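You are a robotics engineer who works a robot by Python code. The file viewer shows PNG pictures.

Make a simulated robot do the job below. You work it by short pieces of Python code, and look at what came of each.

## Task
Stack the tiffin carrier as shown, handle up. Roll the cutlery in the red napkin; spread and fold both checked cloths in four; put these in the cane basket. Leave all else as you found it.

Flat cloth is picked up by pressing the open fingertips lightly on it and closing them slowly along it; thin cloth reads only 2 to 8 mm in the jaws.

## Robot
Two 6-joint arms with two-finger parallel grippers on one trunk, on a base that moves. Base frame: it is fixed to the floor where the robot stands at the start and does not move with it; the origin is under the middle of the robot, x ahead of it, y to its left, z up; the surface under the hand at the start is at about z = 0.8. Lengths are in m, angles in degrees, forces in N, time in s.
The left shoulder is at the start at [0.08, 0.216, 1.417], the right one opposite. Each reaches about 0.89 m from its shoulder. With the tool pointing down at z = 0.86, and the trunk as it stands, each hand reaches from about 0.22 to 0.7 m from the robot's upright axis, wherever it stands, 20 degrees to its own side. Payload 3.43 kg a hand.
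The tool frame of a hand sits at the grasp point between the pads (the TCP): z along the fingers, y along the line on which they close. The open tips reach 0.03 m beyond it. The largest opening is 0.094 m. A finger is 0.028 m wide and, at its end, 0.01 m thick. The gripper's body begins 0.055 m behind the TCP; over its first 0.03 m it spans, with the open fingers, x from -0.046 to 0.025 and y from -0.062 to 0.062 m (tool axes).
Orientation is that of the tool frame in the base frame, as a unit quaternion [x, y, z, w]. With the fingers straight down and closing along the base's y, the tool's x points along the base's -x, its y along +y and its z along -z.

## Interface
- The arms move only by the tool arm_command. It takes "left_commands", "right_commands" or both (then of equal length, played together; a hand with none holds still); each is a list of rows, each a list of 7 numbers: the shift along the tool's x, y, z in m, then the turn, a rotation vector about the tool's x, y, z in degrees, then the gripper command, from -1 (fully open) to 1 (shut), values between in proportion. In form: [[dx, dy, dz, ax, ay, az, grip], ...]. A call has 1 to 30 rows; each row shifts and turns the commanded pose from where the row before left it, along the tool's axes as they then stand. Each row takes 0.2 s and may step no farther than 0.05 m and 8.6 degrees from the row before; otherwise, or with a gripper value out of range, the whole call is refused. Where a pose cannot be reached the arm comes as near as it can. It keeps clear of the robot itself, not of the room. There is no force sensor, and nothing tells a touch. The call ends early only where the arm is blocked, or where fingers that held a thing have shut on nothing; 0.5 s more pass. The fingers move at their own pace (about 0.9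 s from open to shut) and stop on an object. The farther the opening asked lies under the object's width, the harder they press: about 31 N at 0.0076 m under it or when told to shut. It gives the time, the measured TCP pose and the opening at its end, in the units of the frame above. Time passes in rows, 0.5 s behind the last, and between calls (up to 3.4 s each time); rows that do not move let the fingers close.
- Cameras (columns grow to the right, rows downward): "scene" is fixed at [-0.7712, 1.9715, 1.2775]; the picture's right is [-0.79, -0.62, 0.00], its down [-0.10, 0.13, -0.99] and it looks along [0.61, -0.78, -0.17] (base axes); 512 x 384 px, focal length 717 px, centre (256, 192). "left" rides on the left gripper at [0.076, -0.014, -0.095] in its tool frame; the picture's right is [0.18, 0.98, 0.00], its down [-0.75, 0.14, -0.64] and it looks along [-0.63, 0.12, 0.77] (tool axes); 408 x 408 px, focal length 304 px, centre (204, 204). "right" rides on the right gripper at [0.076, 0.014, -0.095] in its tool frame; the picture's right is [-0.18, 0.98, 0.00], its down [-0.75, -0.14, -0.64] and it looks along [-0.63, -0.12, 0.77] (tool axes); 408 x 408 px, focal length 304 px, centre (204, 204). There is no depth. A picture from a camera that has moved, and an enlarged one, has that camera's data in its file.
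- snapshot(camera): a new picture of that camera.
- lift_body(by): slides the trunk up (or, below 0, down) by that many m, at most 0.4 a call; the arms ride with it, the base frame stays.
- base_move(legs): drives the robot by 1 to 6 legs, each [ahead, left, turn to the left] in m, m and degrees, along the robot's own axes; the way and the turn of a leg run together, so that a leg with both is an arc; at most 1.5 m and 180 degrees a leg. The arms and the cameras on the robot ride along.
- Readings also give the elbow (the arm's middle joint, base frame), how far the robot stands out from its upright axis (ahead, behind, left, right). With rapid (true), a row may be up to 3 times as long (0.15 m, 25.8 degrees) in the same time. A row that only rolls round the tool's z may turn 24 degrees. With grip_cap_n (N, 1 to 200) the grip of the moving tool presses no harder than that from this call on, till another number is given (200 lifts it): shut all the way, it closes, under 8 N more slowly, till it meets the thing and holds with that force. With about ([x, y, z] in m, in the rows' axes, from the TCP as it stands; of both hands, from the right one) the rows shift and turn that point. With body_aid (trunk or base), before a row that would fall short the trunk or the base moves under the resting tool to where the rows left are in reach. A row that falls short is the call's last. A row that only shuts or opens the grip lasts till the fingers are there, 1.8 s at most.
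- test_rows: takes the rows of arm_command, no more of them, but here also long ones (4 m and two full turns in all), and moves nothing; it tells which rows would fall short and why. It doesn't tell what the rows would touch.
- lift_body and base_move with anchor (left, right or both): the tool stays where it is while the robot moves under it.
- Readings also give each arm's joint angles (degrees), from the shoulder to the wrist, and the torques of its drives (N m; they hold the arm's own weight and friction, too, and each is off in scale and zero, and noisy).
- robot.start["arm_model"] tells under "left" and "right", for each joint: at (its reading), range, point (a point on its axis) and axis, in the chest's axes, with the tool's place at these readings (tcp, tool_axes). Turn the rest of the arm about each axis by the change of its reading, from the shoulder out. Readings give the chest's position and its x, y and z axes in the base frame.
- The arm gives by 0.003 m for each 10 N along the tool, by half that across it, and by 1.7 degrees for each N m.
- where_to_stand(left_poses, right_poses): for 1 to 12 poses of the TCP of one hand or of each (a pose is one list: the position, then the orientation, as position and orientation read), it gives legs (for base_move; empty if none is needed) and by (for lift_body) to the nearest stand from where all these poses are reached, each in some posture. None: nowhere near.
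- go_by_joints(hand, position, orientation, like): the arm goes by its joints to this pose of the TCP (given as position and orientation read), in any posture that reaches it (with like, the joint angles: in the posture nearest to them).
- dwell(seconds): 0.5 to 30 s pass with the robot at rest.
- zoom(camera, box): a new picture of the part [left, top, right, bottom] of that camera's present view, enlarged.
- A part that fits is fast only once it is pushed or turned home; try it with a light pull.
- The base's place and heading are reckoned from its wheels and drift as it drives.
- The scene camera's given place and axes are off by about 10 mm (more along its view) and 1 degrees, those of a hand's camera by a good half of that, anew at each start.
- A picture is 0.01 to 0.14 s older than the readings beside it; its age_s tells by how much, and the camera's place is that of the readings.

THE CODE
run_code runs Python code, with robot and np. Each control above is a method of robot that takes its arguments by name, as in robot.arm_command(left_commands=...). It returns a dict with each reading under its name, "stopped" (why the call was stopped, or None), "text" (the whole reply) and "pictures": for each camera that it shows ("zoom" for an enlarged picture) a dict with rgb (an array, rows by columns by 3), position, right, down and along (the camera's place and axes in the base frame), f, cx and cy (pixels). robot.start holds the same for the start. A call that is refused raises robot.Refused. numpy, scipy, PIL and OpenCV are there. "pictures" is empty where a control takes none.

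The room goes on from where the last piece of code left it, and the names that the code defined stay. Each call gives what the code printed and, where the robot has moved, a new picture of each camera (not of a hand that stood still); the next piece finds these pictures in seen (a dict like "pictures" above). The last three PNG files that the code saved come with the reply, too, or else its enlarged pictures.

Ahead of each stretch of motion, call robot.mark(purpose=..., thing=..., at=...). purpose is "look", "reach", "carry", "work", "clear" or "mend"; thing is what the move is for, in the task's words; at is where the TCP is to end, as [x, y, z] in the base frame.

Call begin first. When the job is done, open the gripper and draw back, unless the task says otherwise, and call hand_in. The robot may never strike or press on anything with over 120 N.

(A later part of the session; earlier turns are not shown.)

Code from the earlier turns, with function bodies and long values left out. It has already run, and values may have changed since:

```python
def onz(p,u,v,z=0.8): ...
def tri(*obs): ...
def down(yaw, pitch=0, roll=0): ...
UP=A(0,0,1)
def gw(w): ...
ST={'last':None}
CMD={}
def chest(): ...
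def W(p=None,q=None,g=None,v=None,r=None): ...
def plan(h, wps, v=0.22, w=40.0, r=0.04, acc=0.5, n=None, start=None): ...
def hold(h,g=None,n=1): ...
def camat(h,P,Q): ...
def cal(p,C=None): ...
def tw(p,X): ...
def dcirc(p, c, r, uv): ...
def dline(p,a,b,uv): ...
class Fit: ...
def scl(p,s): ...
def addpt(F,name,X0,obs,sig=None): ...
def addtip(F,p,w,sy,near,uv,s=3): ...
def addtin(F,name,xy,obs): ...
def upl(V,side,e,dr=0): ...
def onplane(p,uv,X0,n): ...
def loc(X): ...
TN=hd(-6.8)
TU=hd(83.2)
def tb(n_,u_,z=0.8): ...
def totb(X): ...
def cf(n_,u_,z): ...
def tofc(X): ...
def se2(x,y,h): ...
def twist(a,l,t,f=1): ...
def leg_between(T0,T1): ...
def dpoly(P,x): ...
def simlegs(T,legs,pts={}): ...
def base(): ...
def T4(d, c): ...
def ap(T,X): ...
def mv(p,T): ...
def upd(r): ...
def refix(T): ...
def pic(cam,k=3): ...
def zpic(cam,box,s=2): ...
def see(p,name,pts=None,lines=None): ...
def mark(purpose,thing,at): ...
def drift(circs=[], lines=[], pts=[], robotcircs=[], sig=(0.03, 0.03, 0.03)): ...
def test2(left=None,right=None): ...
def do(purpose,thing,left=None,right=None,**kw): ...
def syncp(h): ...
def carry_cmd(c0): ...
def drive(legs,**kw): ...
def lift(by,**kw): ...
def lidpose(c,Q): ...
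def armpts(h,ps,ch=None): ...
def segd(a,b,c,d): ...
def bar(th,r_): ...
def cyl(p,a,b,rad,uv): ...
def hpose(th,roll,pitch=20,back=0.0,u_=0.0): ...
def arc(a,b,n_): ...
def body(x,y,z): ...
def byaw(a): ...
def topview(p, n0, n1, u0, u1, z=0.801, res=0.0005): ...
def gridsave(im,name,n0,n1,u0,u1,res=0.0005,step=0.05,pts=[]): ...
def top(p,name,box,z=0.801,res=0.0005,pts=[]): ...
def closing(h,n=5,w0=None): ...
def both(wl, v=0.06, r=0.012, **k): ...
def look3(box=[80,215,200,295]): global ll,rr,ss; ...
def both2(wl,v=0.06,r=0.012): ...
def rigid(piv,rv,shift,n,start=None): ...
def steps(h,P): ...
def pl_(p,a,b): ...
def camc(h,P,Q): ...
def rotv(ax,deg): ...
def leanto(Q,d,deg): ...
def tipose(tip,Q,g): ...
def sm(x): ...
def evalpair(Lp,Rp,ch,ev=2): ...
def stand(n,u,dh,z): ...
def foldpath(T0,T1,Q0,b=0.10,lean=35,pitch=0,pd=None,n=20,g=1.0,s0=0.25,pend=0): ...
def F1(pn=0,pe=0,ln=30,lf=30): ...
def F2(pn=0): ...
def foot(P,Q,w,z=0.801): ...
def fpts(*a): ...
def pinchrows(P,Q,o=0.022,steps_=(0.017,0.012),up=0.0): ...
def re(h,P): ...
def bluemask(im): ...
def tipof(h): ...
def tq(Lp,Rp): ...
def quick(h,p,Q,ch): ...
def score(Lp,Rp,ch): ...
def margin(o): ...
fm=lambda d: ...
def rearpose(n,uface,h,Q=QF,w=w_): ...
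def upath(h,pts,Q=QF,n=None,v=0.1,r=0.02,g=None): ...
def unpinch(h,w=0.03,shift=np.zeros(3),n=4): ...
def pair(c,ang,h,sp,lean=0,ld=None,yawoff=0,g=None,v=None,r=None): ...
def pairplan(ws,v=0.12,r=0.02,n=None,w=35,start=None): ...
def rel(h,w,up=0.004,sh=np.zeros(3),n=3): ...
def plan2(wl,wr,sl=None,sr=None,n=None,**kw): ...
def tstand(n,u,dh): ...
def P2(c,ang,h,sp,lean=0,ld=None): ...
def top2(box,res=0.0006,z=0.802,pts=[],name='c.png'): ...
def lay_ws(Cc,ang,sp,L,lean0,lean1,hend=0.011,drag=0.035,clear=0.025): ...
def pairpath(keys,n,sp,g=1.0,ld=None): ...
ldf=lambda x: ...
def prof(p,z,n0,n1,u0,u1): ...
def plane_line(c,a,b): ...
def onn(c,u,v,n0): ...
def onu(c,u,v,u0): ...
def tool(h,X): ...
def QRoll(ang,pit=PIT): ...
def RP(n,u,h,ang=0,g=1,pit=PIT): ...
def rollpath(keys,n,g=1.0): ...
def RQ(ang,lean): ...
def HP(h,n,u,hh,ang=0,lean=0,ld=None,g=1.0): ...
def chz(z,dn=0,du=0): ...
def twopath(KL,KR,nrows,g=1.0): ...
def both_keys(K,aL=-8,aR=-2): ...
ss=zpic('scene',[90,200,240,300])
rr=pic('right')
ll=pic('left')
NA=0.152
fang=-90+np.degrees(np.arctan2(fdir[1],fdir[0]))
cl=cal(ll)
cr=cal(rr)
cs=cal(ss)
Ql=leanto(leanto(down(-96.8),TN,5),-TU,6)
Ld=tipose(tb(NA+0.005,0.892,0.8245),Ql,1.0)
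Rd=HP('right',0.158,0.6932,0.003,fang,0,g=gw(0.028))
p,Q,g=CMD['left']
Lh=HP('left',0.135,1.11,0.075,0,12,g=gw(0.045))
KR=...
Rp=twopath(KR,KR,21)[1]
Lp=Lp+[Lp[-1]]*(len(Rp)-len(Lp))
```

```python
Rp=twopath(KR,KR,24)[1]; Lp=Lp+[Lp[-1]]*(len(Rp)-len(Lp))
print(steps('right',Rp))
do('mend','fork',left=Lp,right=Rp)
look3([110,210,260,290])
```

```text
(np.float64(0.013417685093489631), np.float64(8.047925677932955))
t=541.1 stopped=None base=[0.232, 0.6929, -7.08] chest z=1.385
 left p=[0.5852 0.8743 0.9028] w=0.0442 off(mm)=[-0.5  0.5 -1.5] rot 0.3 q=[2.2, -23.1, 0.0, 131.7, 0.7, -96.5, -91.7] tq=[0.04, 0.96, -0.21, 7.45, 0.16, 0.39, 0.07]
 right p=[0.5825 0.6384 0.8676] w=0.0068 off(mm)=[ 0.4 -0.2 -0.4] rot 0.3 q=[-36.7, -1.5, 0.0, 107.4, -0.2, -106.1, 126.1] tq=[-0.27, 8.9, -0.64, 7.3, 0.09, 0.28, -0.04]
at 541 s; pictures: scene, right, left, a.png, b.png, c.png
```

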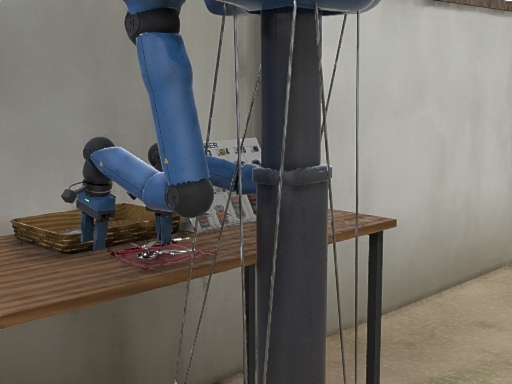

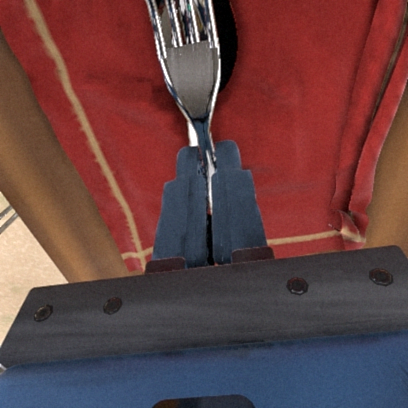

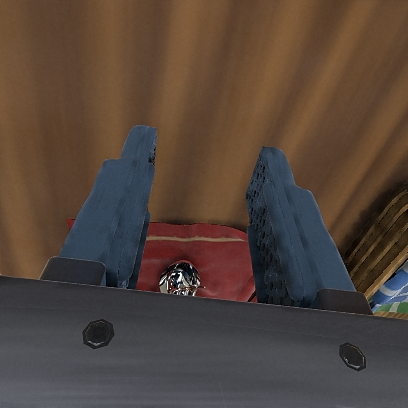

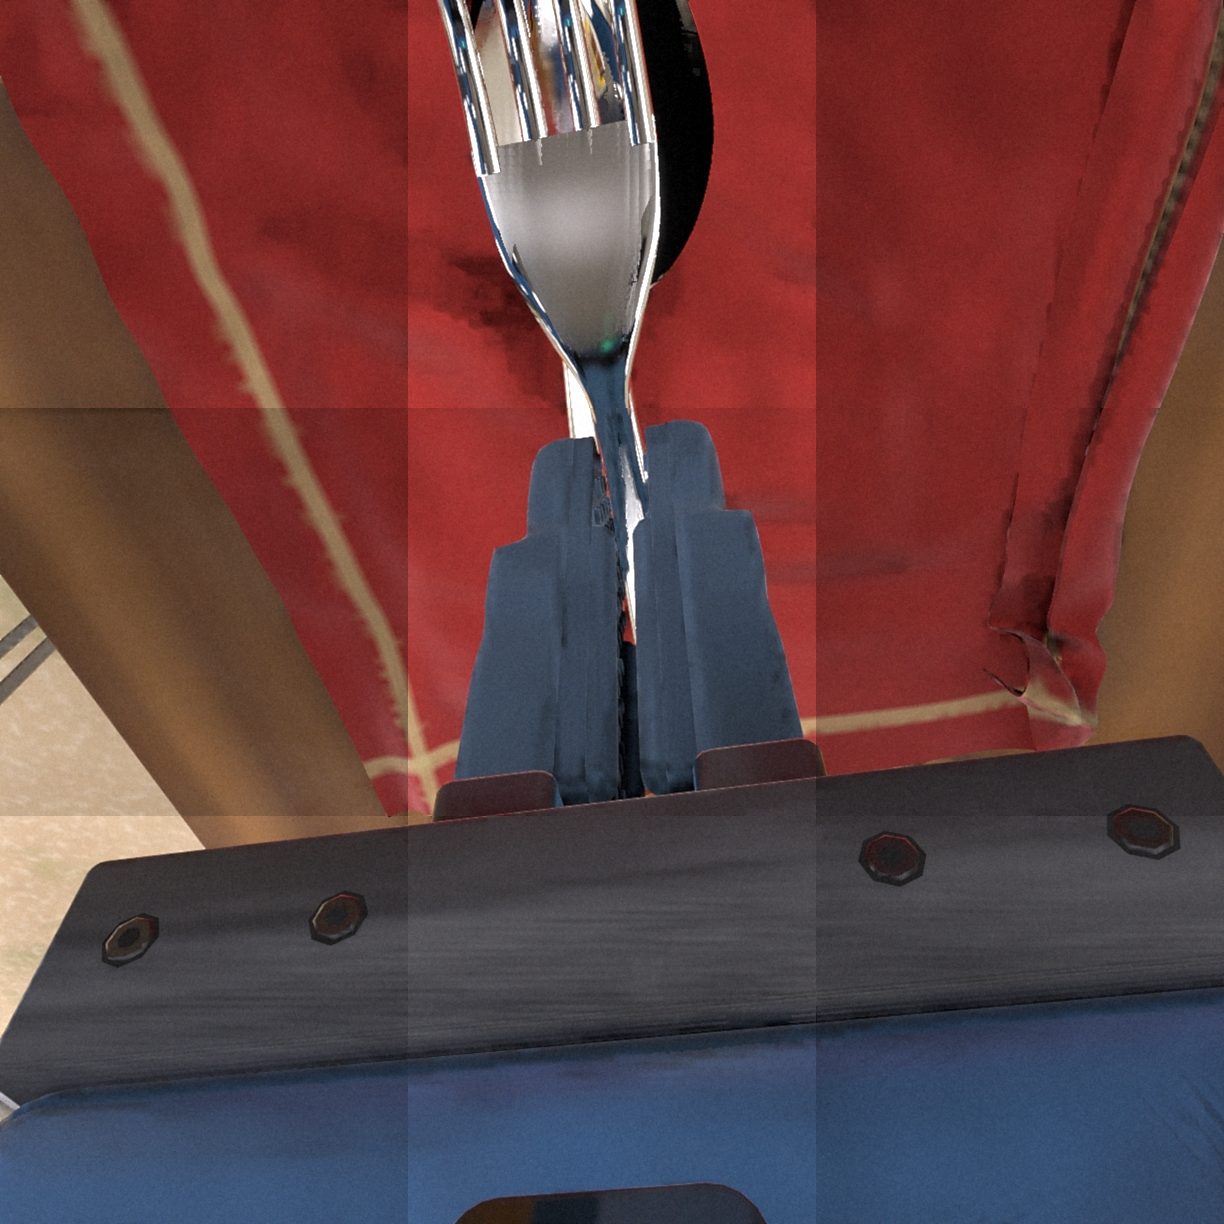

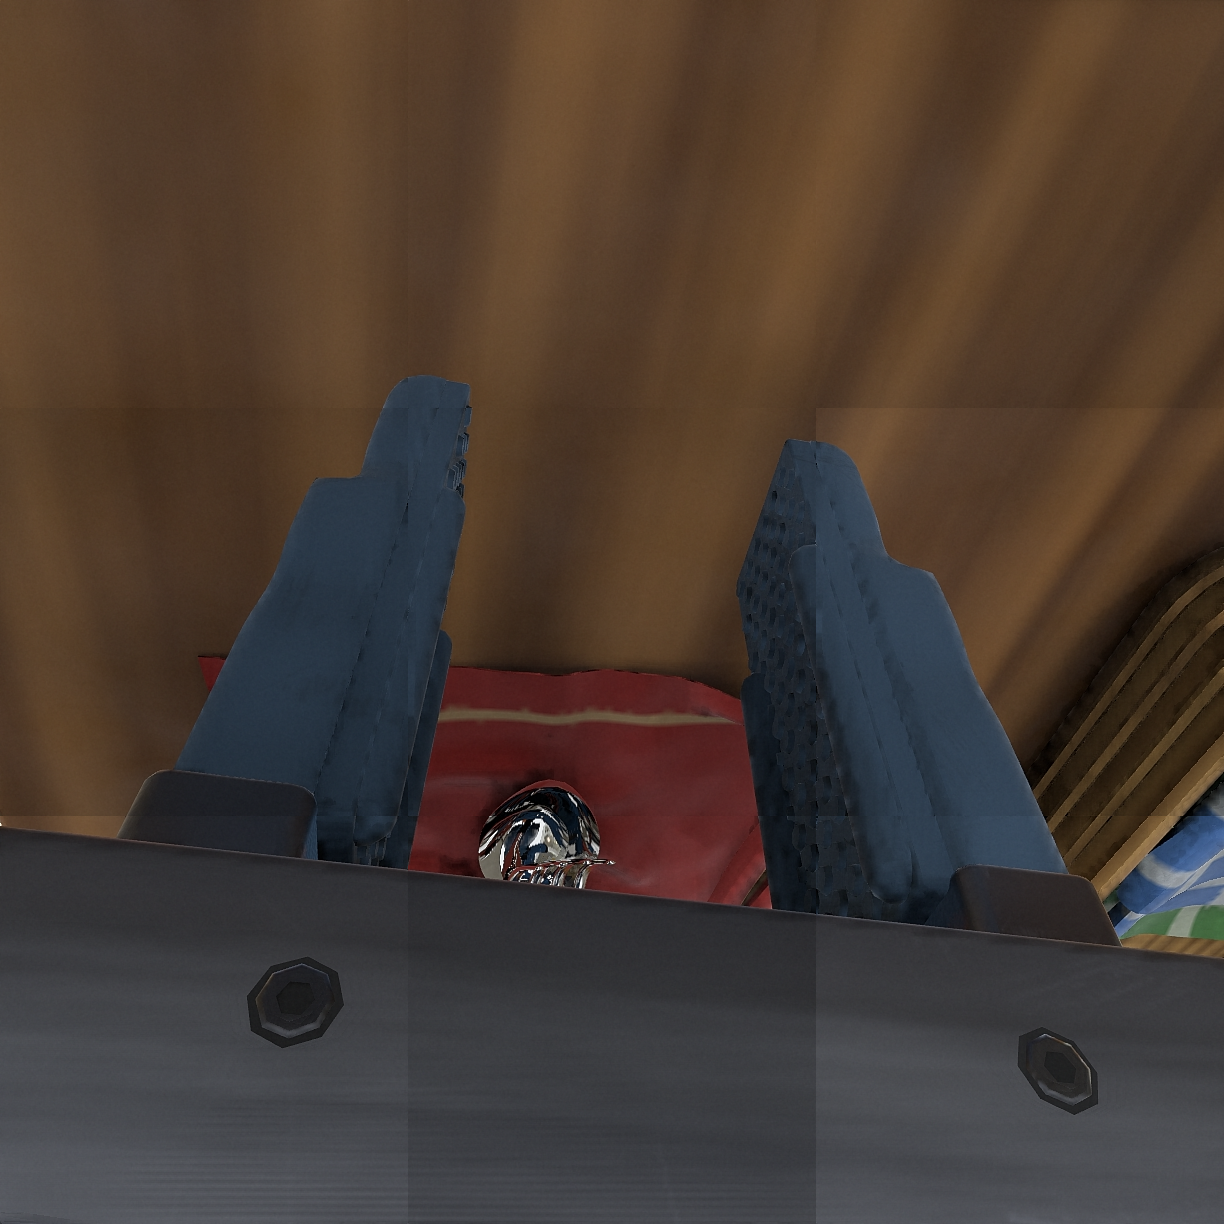

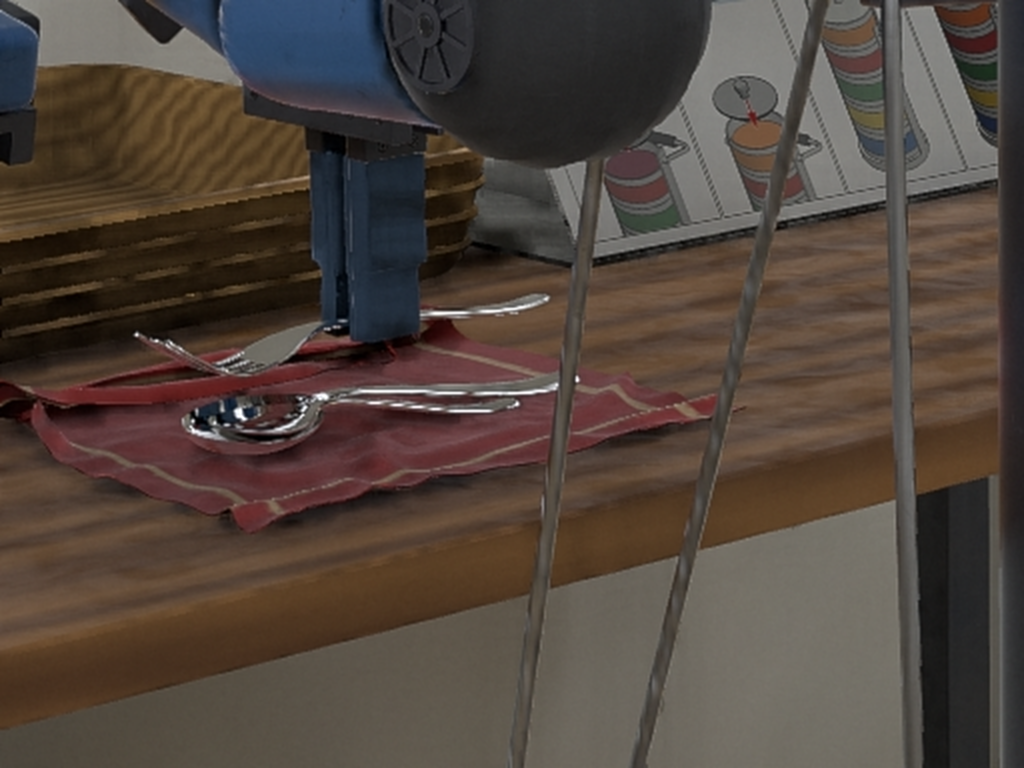

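```python
cl=cal(ll);cr=cal(rr);cs=cal(ss)
X,e=tri((cs,135,335),(cl,613,862)); print('far tine',totb(X),e, onn(cs,135,335,0.165))
print('near tine',onn(cs,168,343,0.141),'belly',onn(cs,238,374,0.143),'end',onn(cs,550,297,0.153),'neck',onn(cs,330,322,0.153))
print('big tip',onn(cs,181,422,0.155),totb(onz(cl,548,780,0.817)),'big neck',onn(cs,330,392,0.155),'big end',onn(cs,580,378,0.150),'ts end',totb(onz(cs,520,402,0.806)))
print('left edge',totb(onz(cl,560,675,0.803)),totb(onz(cl,197,657,0.803)))
```

```text
far tine [0.1618 0.9854 0.8547] [0.0007870344469425895, 0.0007870344469424247] [0.165  0.9837 0.8533]
near tine [0.141  0.9856 0.8544] belly [0.143  0.9524 0.8364] end [0.153  0.789  0.8388] neck [0.153  0.9005 0.8466]
big tip [0.155  0.9708 0.8188] [0.1522 0.9717 0.817 ] big neck [0.155  0.8998 0.8182] big end [0.15   0.7763 0.8034] ts end [0.1276 0.8266 0.806 ]
left edge [0.1538 1.0016 0.803 ] [0.0582 1.0102 0.803 ]
at 541 s; pictures: none, as the robot has not moved
```

```python
Rd=HP('right',0.1535,0.862,0.0212,-180)
do('mend','fork',right=plan('right',[W(Rd[0]+UP*0.008,Rd[1]),W(*Rd,v=0.03)],v=0.06,r=0.005))
do('mend','fork',right=hold('right',gw(0.02),1))
g0=gw(0.04)
Rh=HP('right',0.083,0.777,0.04,-180,0,g=g0); Lh=HP('left',0.075,0.988,0.04,0,0,g=g0)
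Lp,Rp=plan2([W(*Lh)],[W(CMD['right'][0]+UP*0.028,None,gw(0.024),v=0.1),W(*Rh)],v=0.15,r=0.025)
print(len(Lp),steps('left',Lp),steps('right',Rp),evalpair(Lp,Rp,chest()),tq(Lp,Rp))
do('mend','red napkin near edge',left=Lp,right=Rp)
look3([110,210,260,290])
```

```text
t=542.0 stopped=None base=[0.232, 0.6928, -7.08] chest z=1.385
 left p=[0.5852 0.8743 0.9027] w=0.0442 off(mm)=[-0.5  0.5 -1.6] rot 0.3 q=[2.2, -23.1, 0.0, 131.7, 0.7, -96.5, -91.7] tq=[0.07, 1.29, -0.22, 7.28, 0.15, 0.41, 0.03]
 right p=[0.5809 0.6242 0.8506] w=0.0068 off(mm)=[-0.  -0.4 -0.6] rot 0.4 q=[-34.7, -3.1, 0.0, 106.0, -0.2, -103.2, 124.0] tq=[-0.2, 8.06, -0.59, 7.45, -0.13, 0.15, 0.0]
t=542.8 stopped=None base=[0.232, 0.6929, -7.08] chest z=1.385
 left p=[0.5851 0.8743 0.9028] w=0.0442 off(mm)=[-0.6  0.5 -1.5] rot 0.3 q=[2.2, -23.1, 0.0, 131.7, 0.7, -96.5, -91.7] tq=[0.26, 0.89, -0.51, 7.37, 0.11, 0.39, 0.04]
 right p=[0.581  0.6243 0.8507] w=0.0201 off(mm)=[ 0.1 -0.3 -0.5] rot 0.5 q=[-34.7, -3.1, 0.0, 106.0, -0.2, -103.1, 124.6] tq=[-0.37, 8.54, -1.25, 7.33, -0.04, 0.32, -0.02]
7 (np.float64(0.024874846439672617), np.float64(2.168161604994334)) (np.float64(0.026322784324497812), np.float64(0.0)) ({'left': (0.0, 4), 'right': (0.0, 0)}, 'arm gap 0.211 hand gap 0.211', 'q6min', [-104, -108], 'q4max', [132, 124], 'q4min', [124, 108]) (True, '')
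t=544.7 stopped=None base=[0.232, 0.6929, -7.08] chest z=1.385
 left p=[0.5174 0.7594 0.8686] w=0.0411 off(mm)=[-0.5  0.4 -1.4] rot 0.3 q=[-30.8, -20.2, 0.0, 124.3, -0.2, -104.2, -58.7] tq=[-0.07, 1.13, -0.42, 6.93, 0.21, 0.21, 0.11]
 right p=[0.5002 0.5486 0.8699] w=0.0388 off(mm)=[-0.7  0.  -0.1] rot 0.3 q=[-27.2, -19.7, 0.0, 124.2, -0.1, -104.4, 117.0] tq=[-0.35, 3.74, -0.96, 7.46, -0.11, 0.15, -0.04]
at 545 s; pictures: scene, right, left, a.png, b.png, c.png
```

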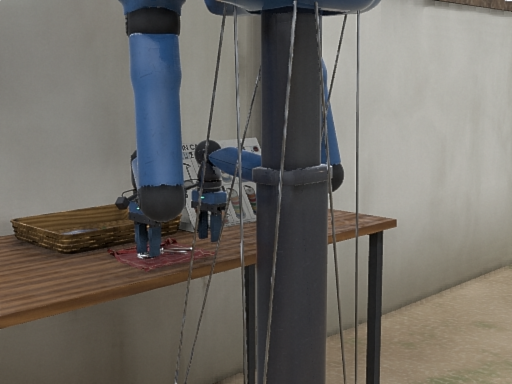

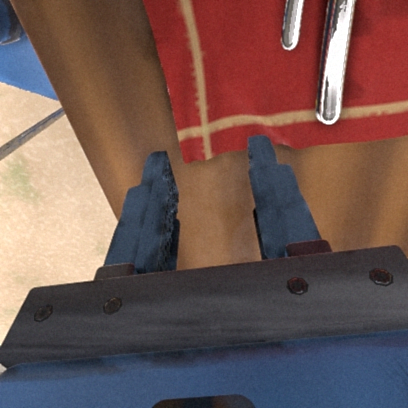

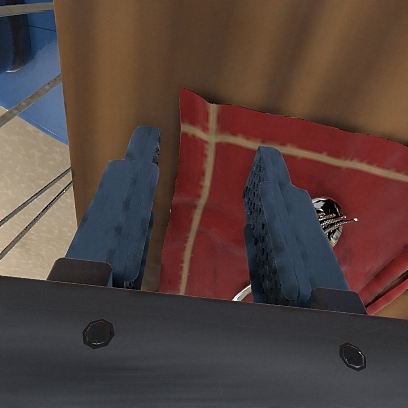

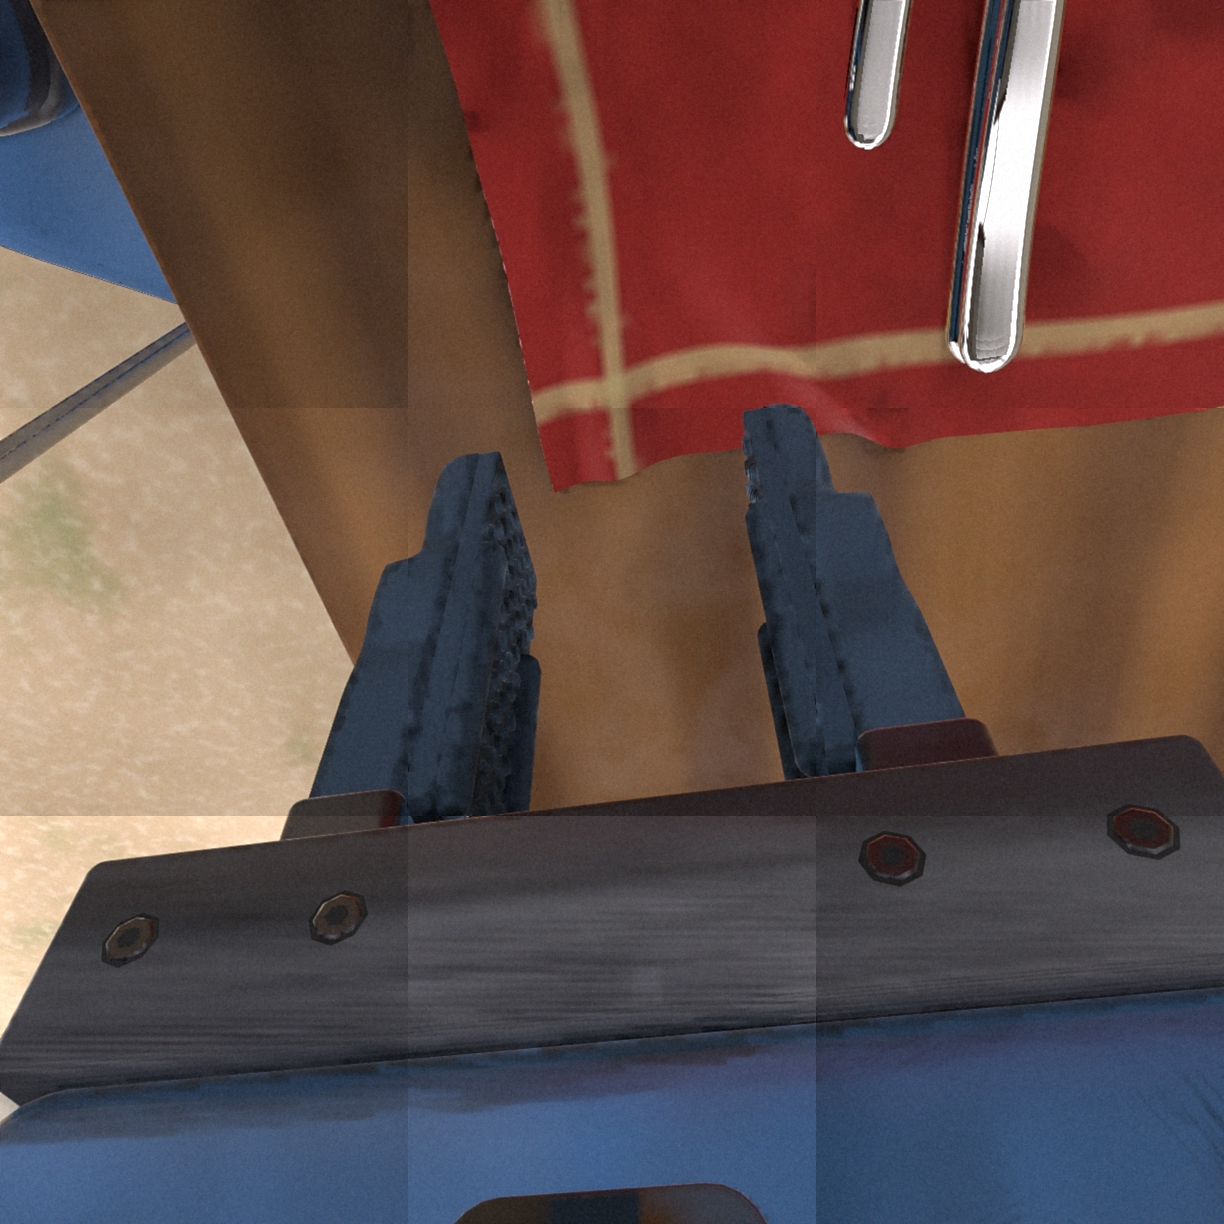

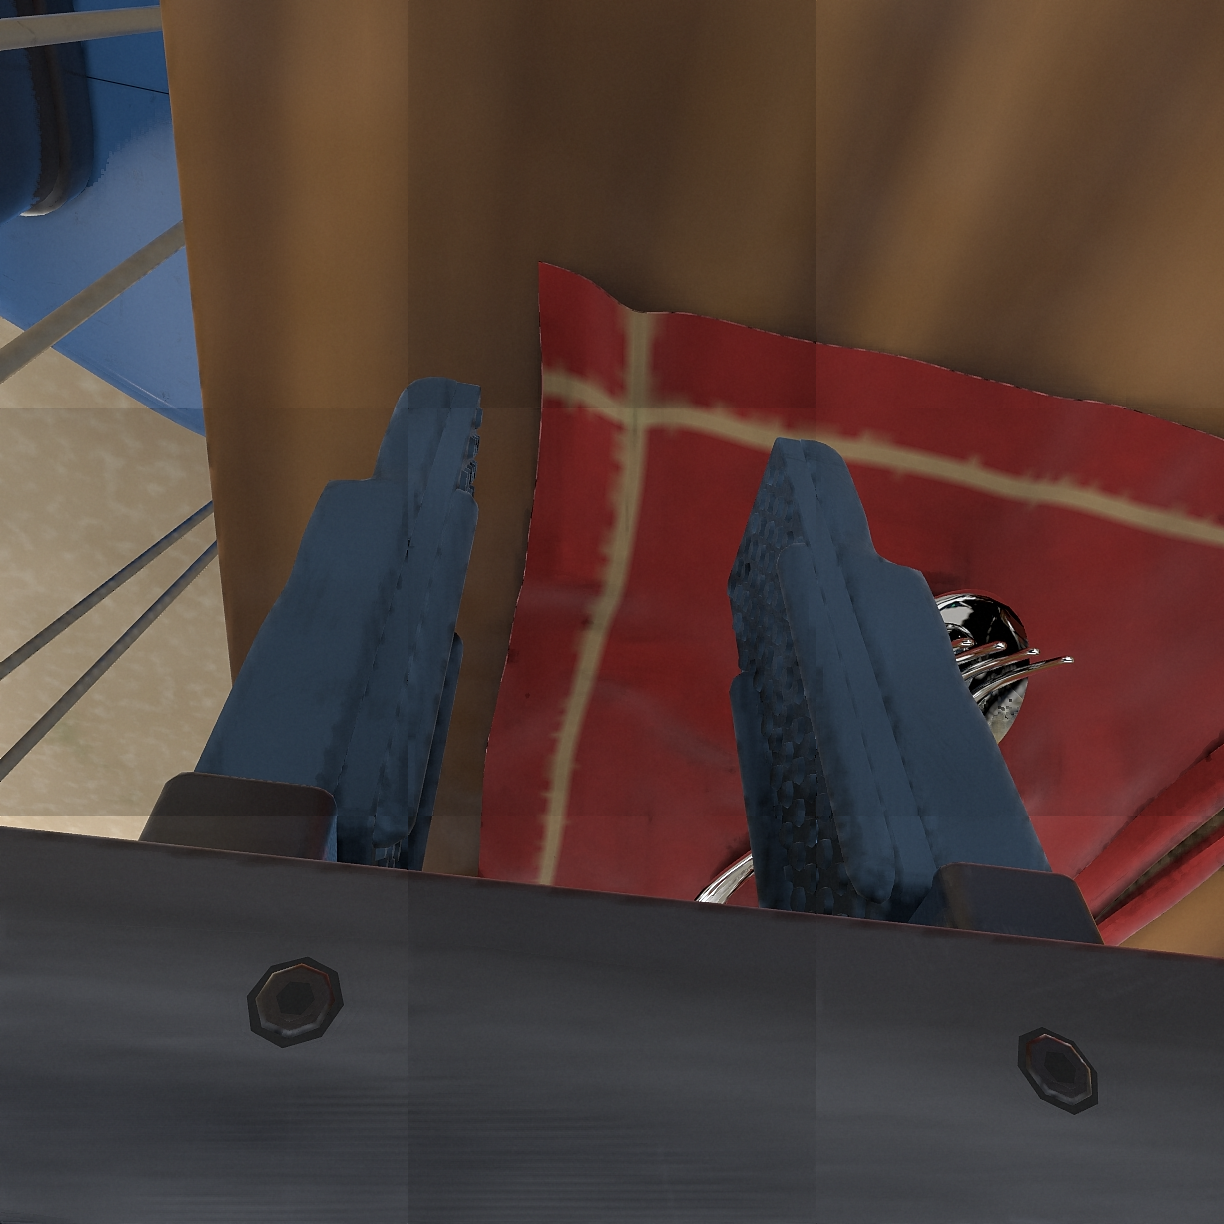

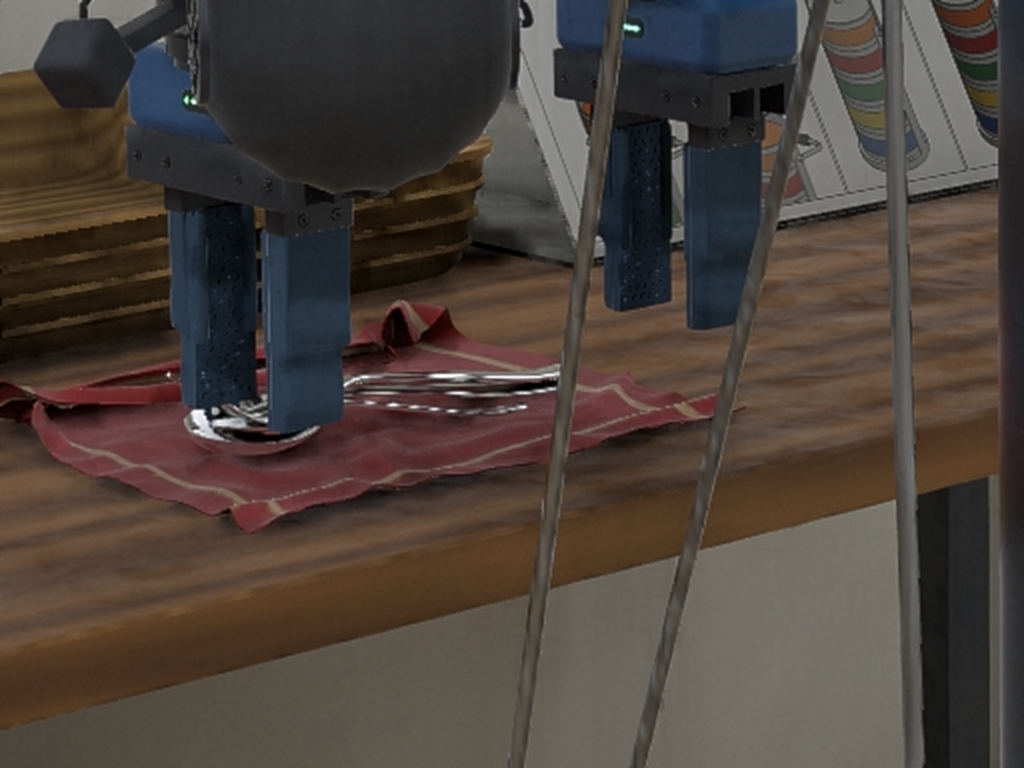

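```python
cl=cal(ll);cr=cal(rr);cs=cal(ss)
for px in ((539,262),(538,470),(510,640),(640,312),(900,357)): print('L',totb(onz(cl,*px,0.803)))
for px in ((554,490),(522,340),(470,150),(700,452),(900,446),(1200,410)): print('R',totb(onz(cr,*px,0.803)))
print('handles',totb(onz(cr,988,372,0.808)),'ts',totb(onz(cr,868,150,0.806)))
```

```text
L [0.0581 1.0086 0.803 ]
L [0.0632 0.9694 0.803 ]
L [0.0629 0.925  0.803 ]
L [0.0763 1.0035 0.803 ]
L [0.1233 1.004  0.803 ]
R [0.0621 0.7613 0.803 ]
R [0.0634 0.7955 0.803 ]
R [0.0626 0.83   0.803 ]
R [0.0946 0.7648 0.803 ]
R [0.1364 0.7586 0.803 ]
R [0.1971 0.7559 0.803 ]
handles [0.1516 0.7749 0.808 ] ts [0.1293 0.8185 0.806 ]
at 545 s; pictures: none, as the robot has not moved
```

```python
Rd=HP('right',0.076,0.779,0.0003,-180,0,g=g0); Ld=HP('left',0.0755,0.986,0.0008,0,0,g=g0)
Lp,Rp=plan2([W(Ld[0]+UP*0.012,Ld[1],g0),W(*Ld,v=0.04)],[W(Rd[0]+UP*0.012,Rd[1],g0),W(*Rd,v=0.04)],v=0.1,r=0.005)
def scoop(P,d,ws=(0.034,0.028,0.022,0.016,None,None,None),sh=(0,0.003,0.006,0.009,0.012,0.014,0.015)):
    return [(P[0]+d*s_,P[1],1.0 if w_ is None else gw(w_)) for w_,s_ in zip(ws,sh)]
do('mend','red napkin near edge',left=Lp+scoop(Ld,TN),right=Rp+scoop(Rd,TN),grip_cap_n=7)
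if max(ST['last']['left_gripper_width'],ST['last']['right_gripper_width'])>0.005:
    do('mend','red napkin near edge',left=hold('left',1.0,1),right=hold('right',1.0,1))
look3([110,210,260,290])
```

```text
t=548.4 stopped=None base=[0.232, 0.6929, -7.08] chest z=1.385
 left p=[0.5326 0.755  0.8311] w=0.0082 off(mm)=[-0.5 -0.2  0.3] rot 0.5 q=[-29.3, -18.5, 0.0, 116.3, -0.2, -97.4, -60.1] tq=[-0.24, 0.74, -0.21, 5.49, 0.22, 0.34, 0.08]
 right p=[0.5091 0.5495 0.831 ] w=0.0116 off(mm)=[ 0.  -0.1  0.7] rot 0.4 q=[-26.8, -18.8, 0.0, 116.6, -0.3, -97.5, 116.3] tq=[-0.26, 1.99, -0.78, 6.29, -0.02, 0.14, 0.04]
t=549.0 stopped=None base=[0.232, 0.6928, -7.08] chest z=1.385
 left p=[0.5325 0.755  0.8311] w=0.0082 off(mm)=[-0.6 -0.2  0.3] rot 0.5 q=[-29.3, -18.5, 0.0, 116.3, -0.2, -97.4, -60.1] tq=[0.04, 1.12, -0.4, 5.36, 0.29, 0.18, 0.07]
 right p=[0.5096 0.5498 0.8312] w=0.0031 off(mm)=[0.5 0.2 0.9] rot 0.1 q=[-26.6, -18.6, 0.0, 116.5, -0.1, -97.8, 116.2] tq=[-0.19, 2.42, -0.94, 7.09, -0.18, 0.23, -0.05]
at 549 s; pictures: scene, right, left, a.png, b.png, c.png
```

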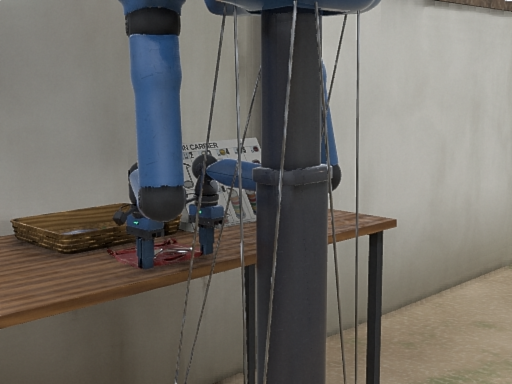

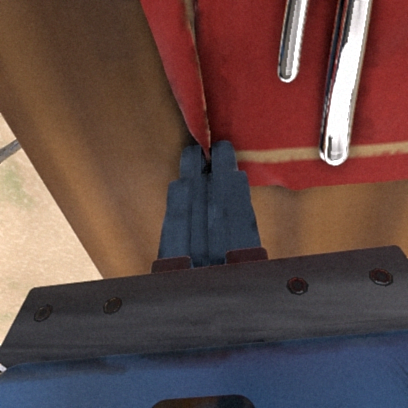

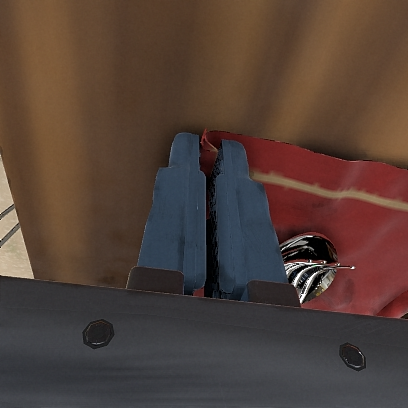

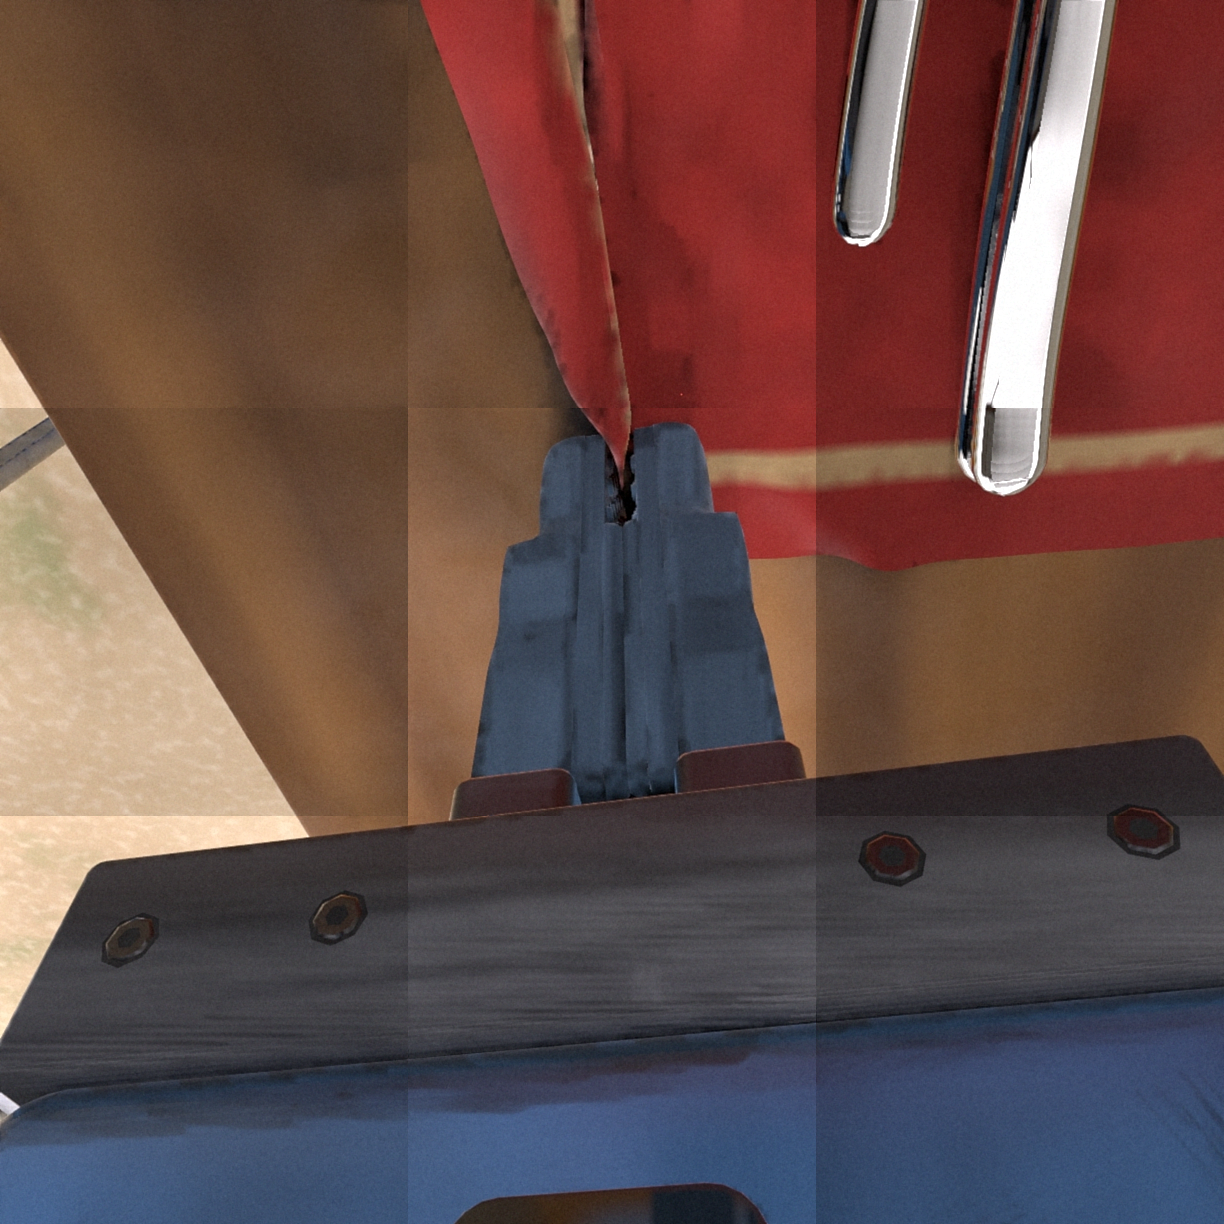

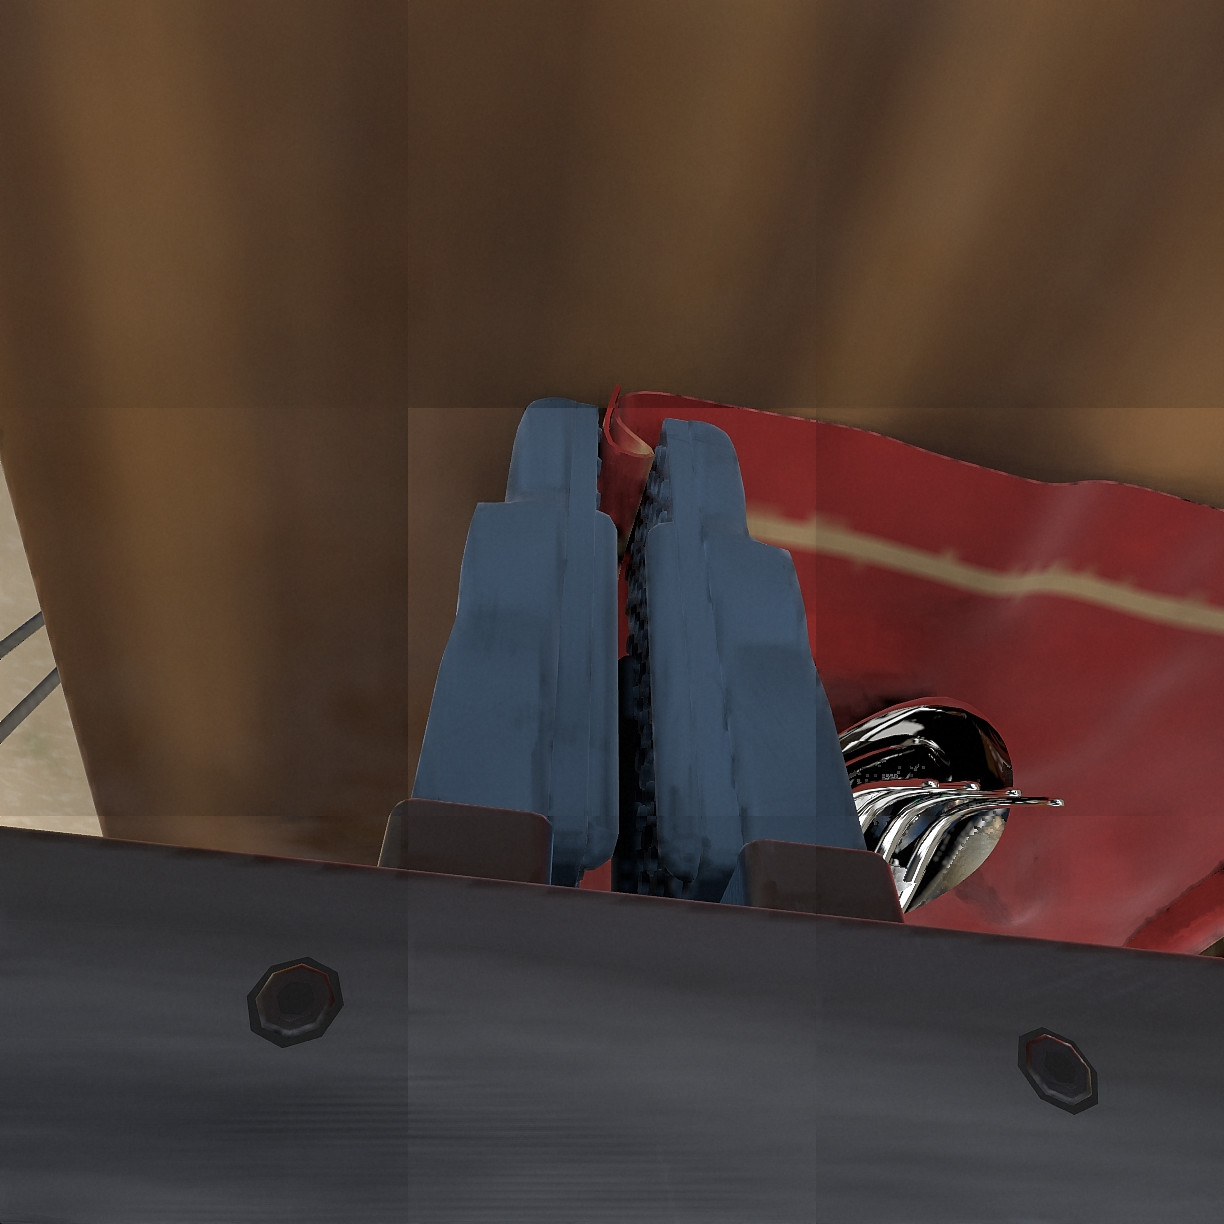

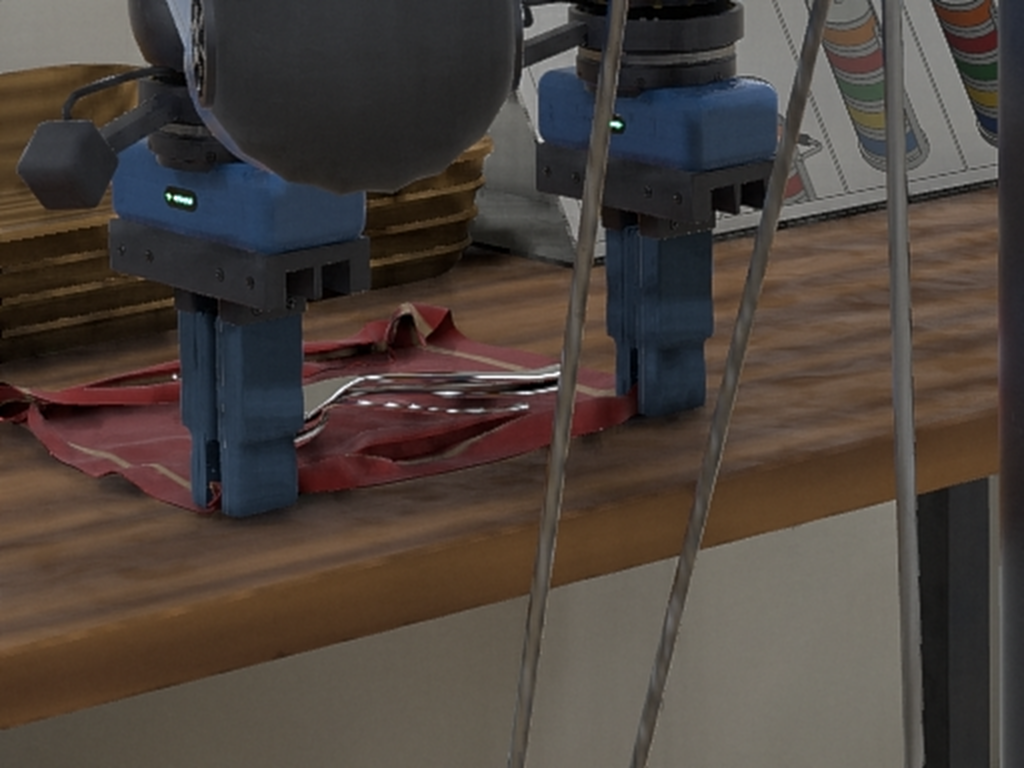

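```python
print(totb(tipof('left')),totb(tipof('right')))
KL=[(0,0.0905,0.986,0.0008,0,0,-6.8),(0.7,0.094,0.986,0.022,0,0,-6.8),(1.5,0.118,0.986,0.046,0,0,-6.8),(2.2,0.145,0.987,0.045,0,-2,-6.8),(2.7,0.16,0.988,0.037,0,-4,-6.8)]
KR=[(0,0.091,0.779,0.0003,-180,0,-6.8),(0.7,0.094,0.780,0.022,-180,0,-6.8),(1.5,0.122,0.782,0.044,-180,0,-6.8),(2.2,0.155,0.783,0.037,-180,-2,-6.8),(2.7,0.172,0.784,0.023,-180,-4,-6.8)]
Lp,Rp=twopath(KL,KR,14)
print(steps('left',Lp),steps('right',Rp),evalpair(Lp,Rp,chest()))
do('work','roll the cutlery in the red napkin',left=Lp,right=Rp,grip_cap_n=20)
look3([110,210,260,290])
```

```text
[0.0905 0.986  0.8008] [0.091  0.779  0.8003]
(np.float64(0.009723621464707616), np.float64(0.8351229082897705)) (np.float64(0.01030040013397019), np.float64(0.8351229082897705)) ({'left': (0.0, 8), 'right': (0.0, 6)}, 'arm gap 0.204 hand gap 0.204', 'q6min', [-110, -108], 'q4max', [121, 120], 'q4min', [111, 107])
t=552.4 stopped=None base=[0.232, 0.6928, -7.08] chest z=1.385
 left p=[0.6041 0.7491 0.8659] w=0.0061 off(mm)=[-0.3  0.4 -1. ] rot 0.3 q=[-21.0, -5.5, 0.0, 111.1, 1.8, -109.4, -67.9] tq=[-0.45, 5.56, -0.02, 7.64, 0.07, 0.14, 0.07]
 right p=[0.5923 0.5444 0.8528] w=0.0020 off(mm)=[ 0.1 -0.3 -0.1] rot 0.4 q=[-20.0, -3.9, 0.0, 107.2, 1.1, -106.8, 109.9] tq=[-0.58, 7.93, -0.68, 7.91, -0.07, 0.18, 0.01]
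at 553 s; pictures: scene, right, left, a.png, b.png, c.png
```

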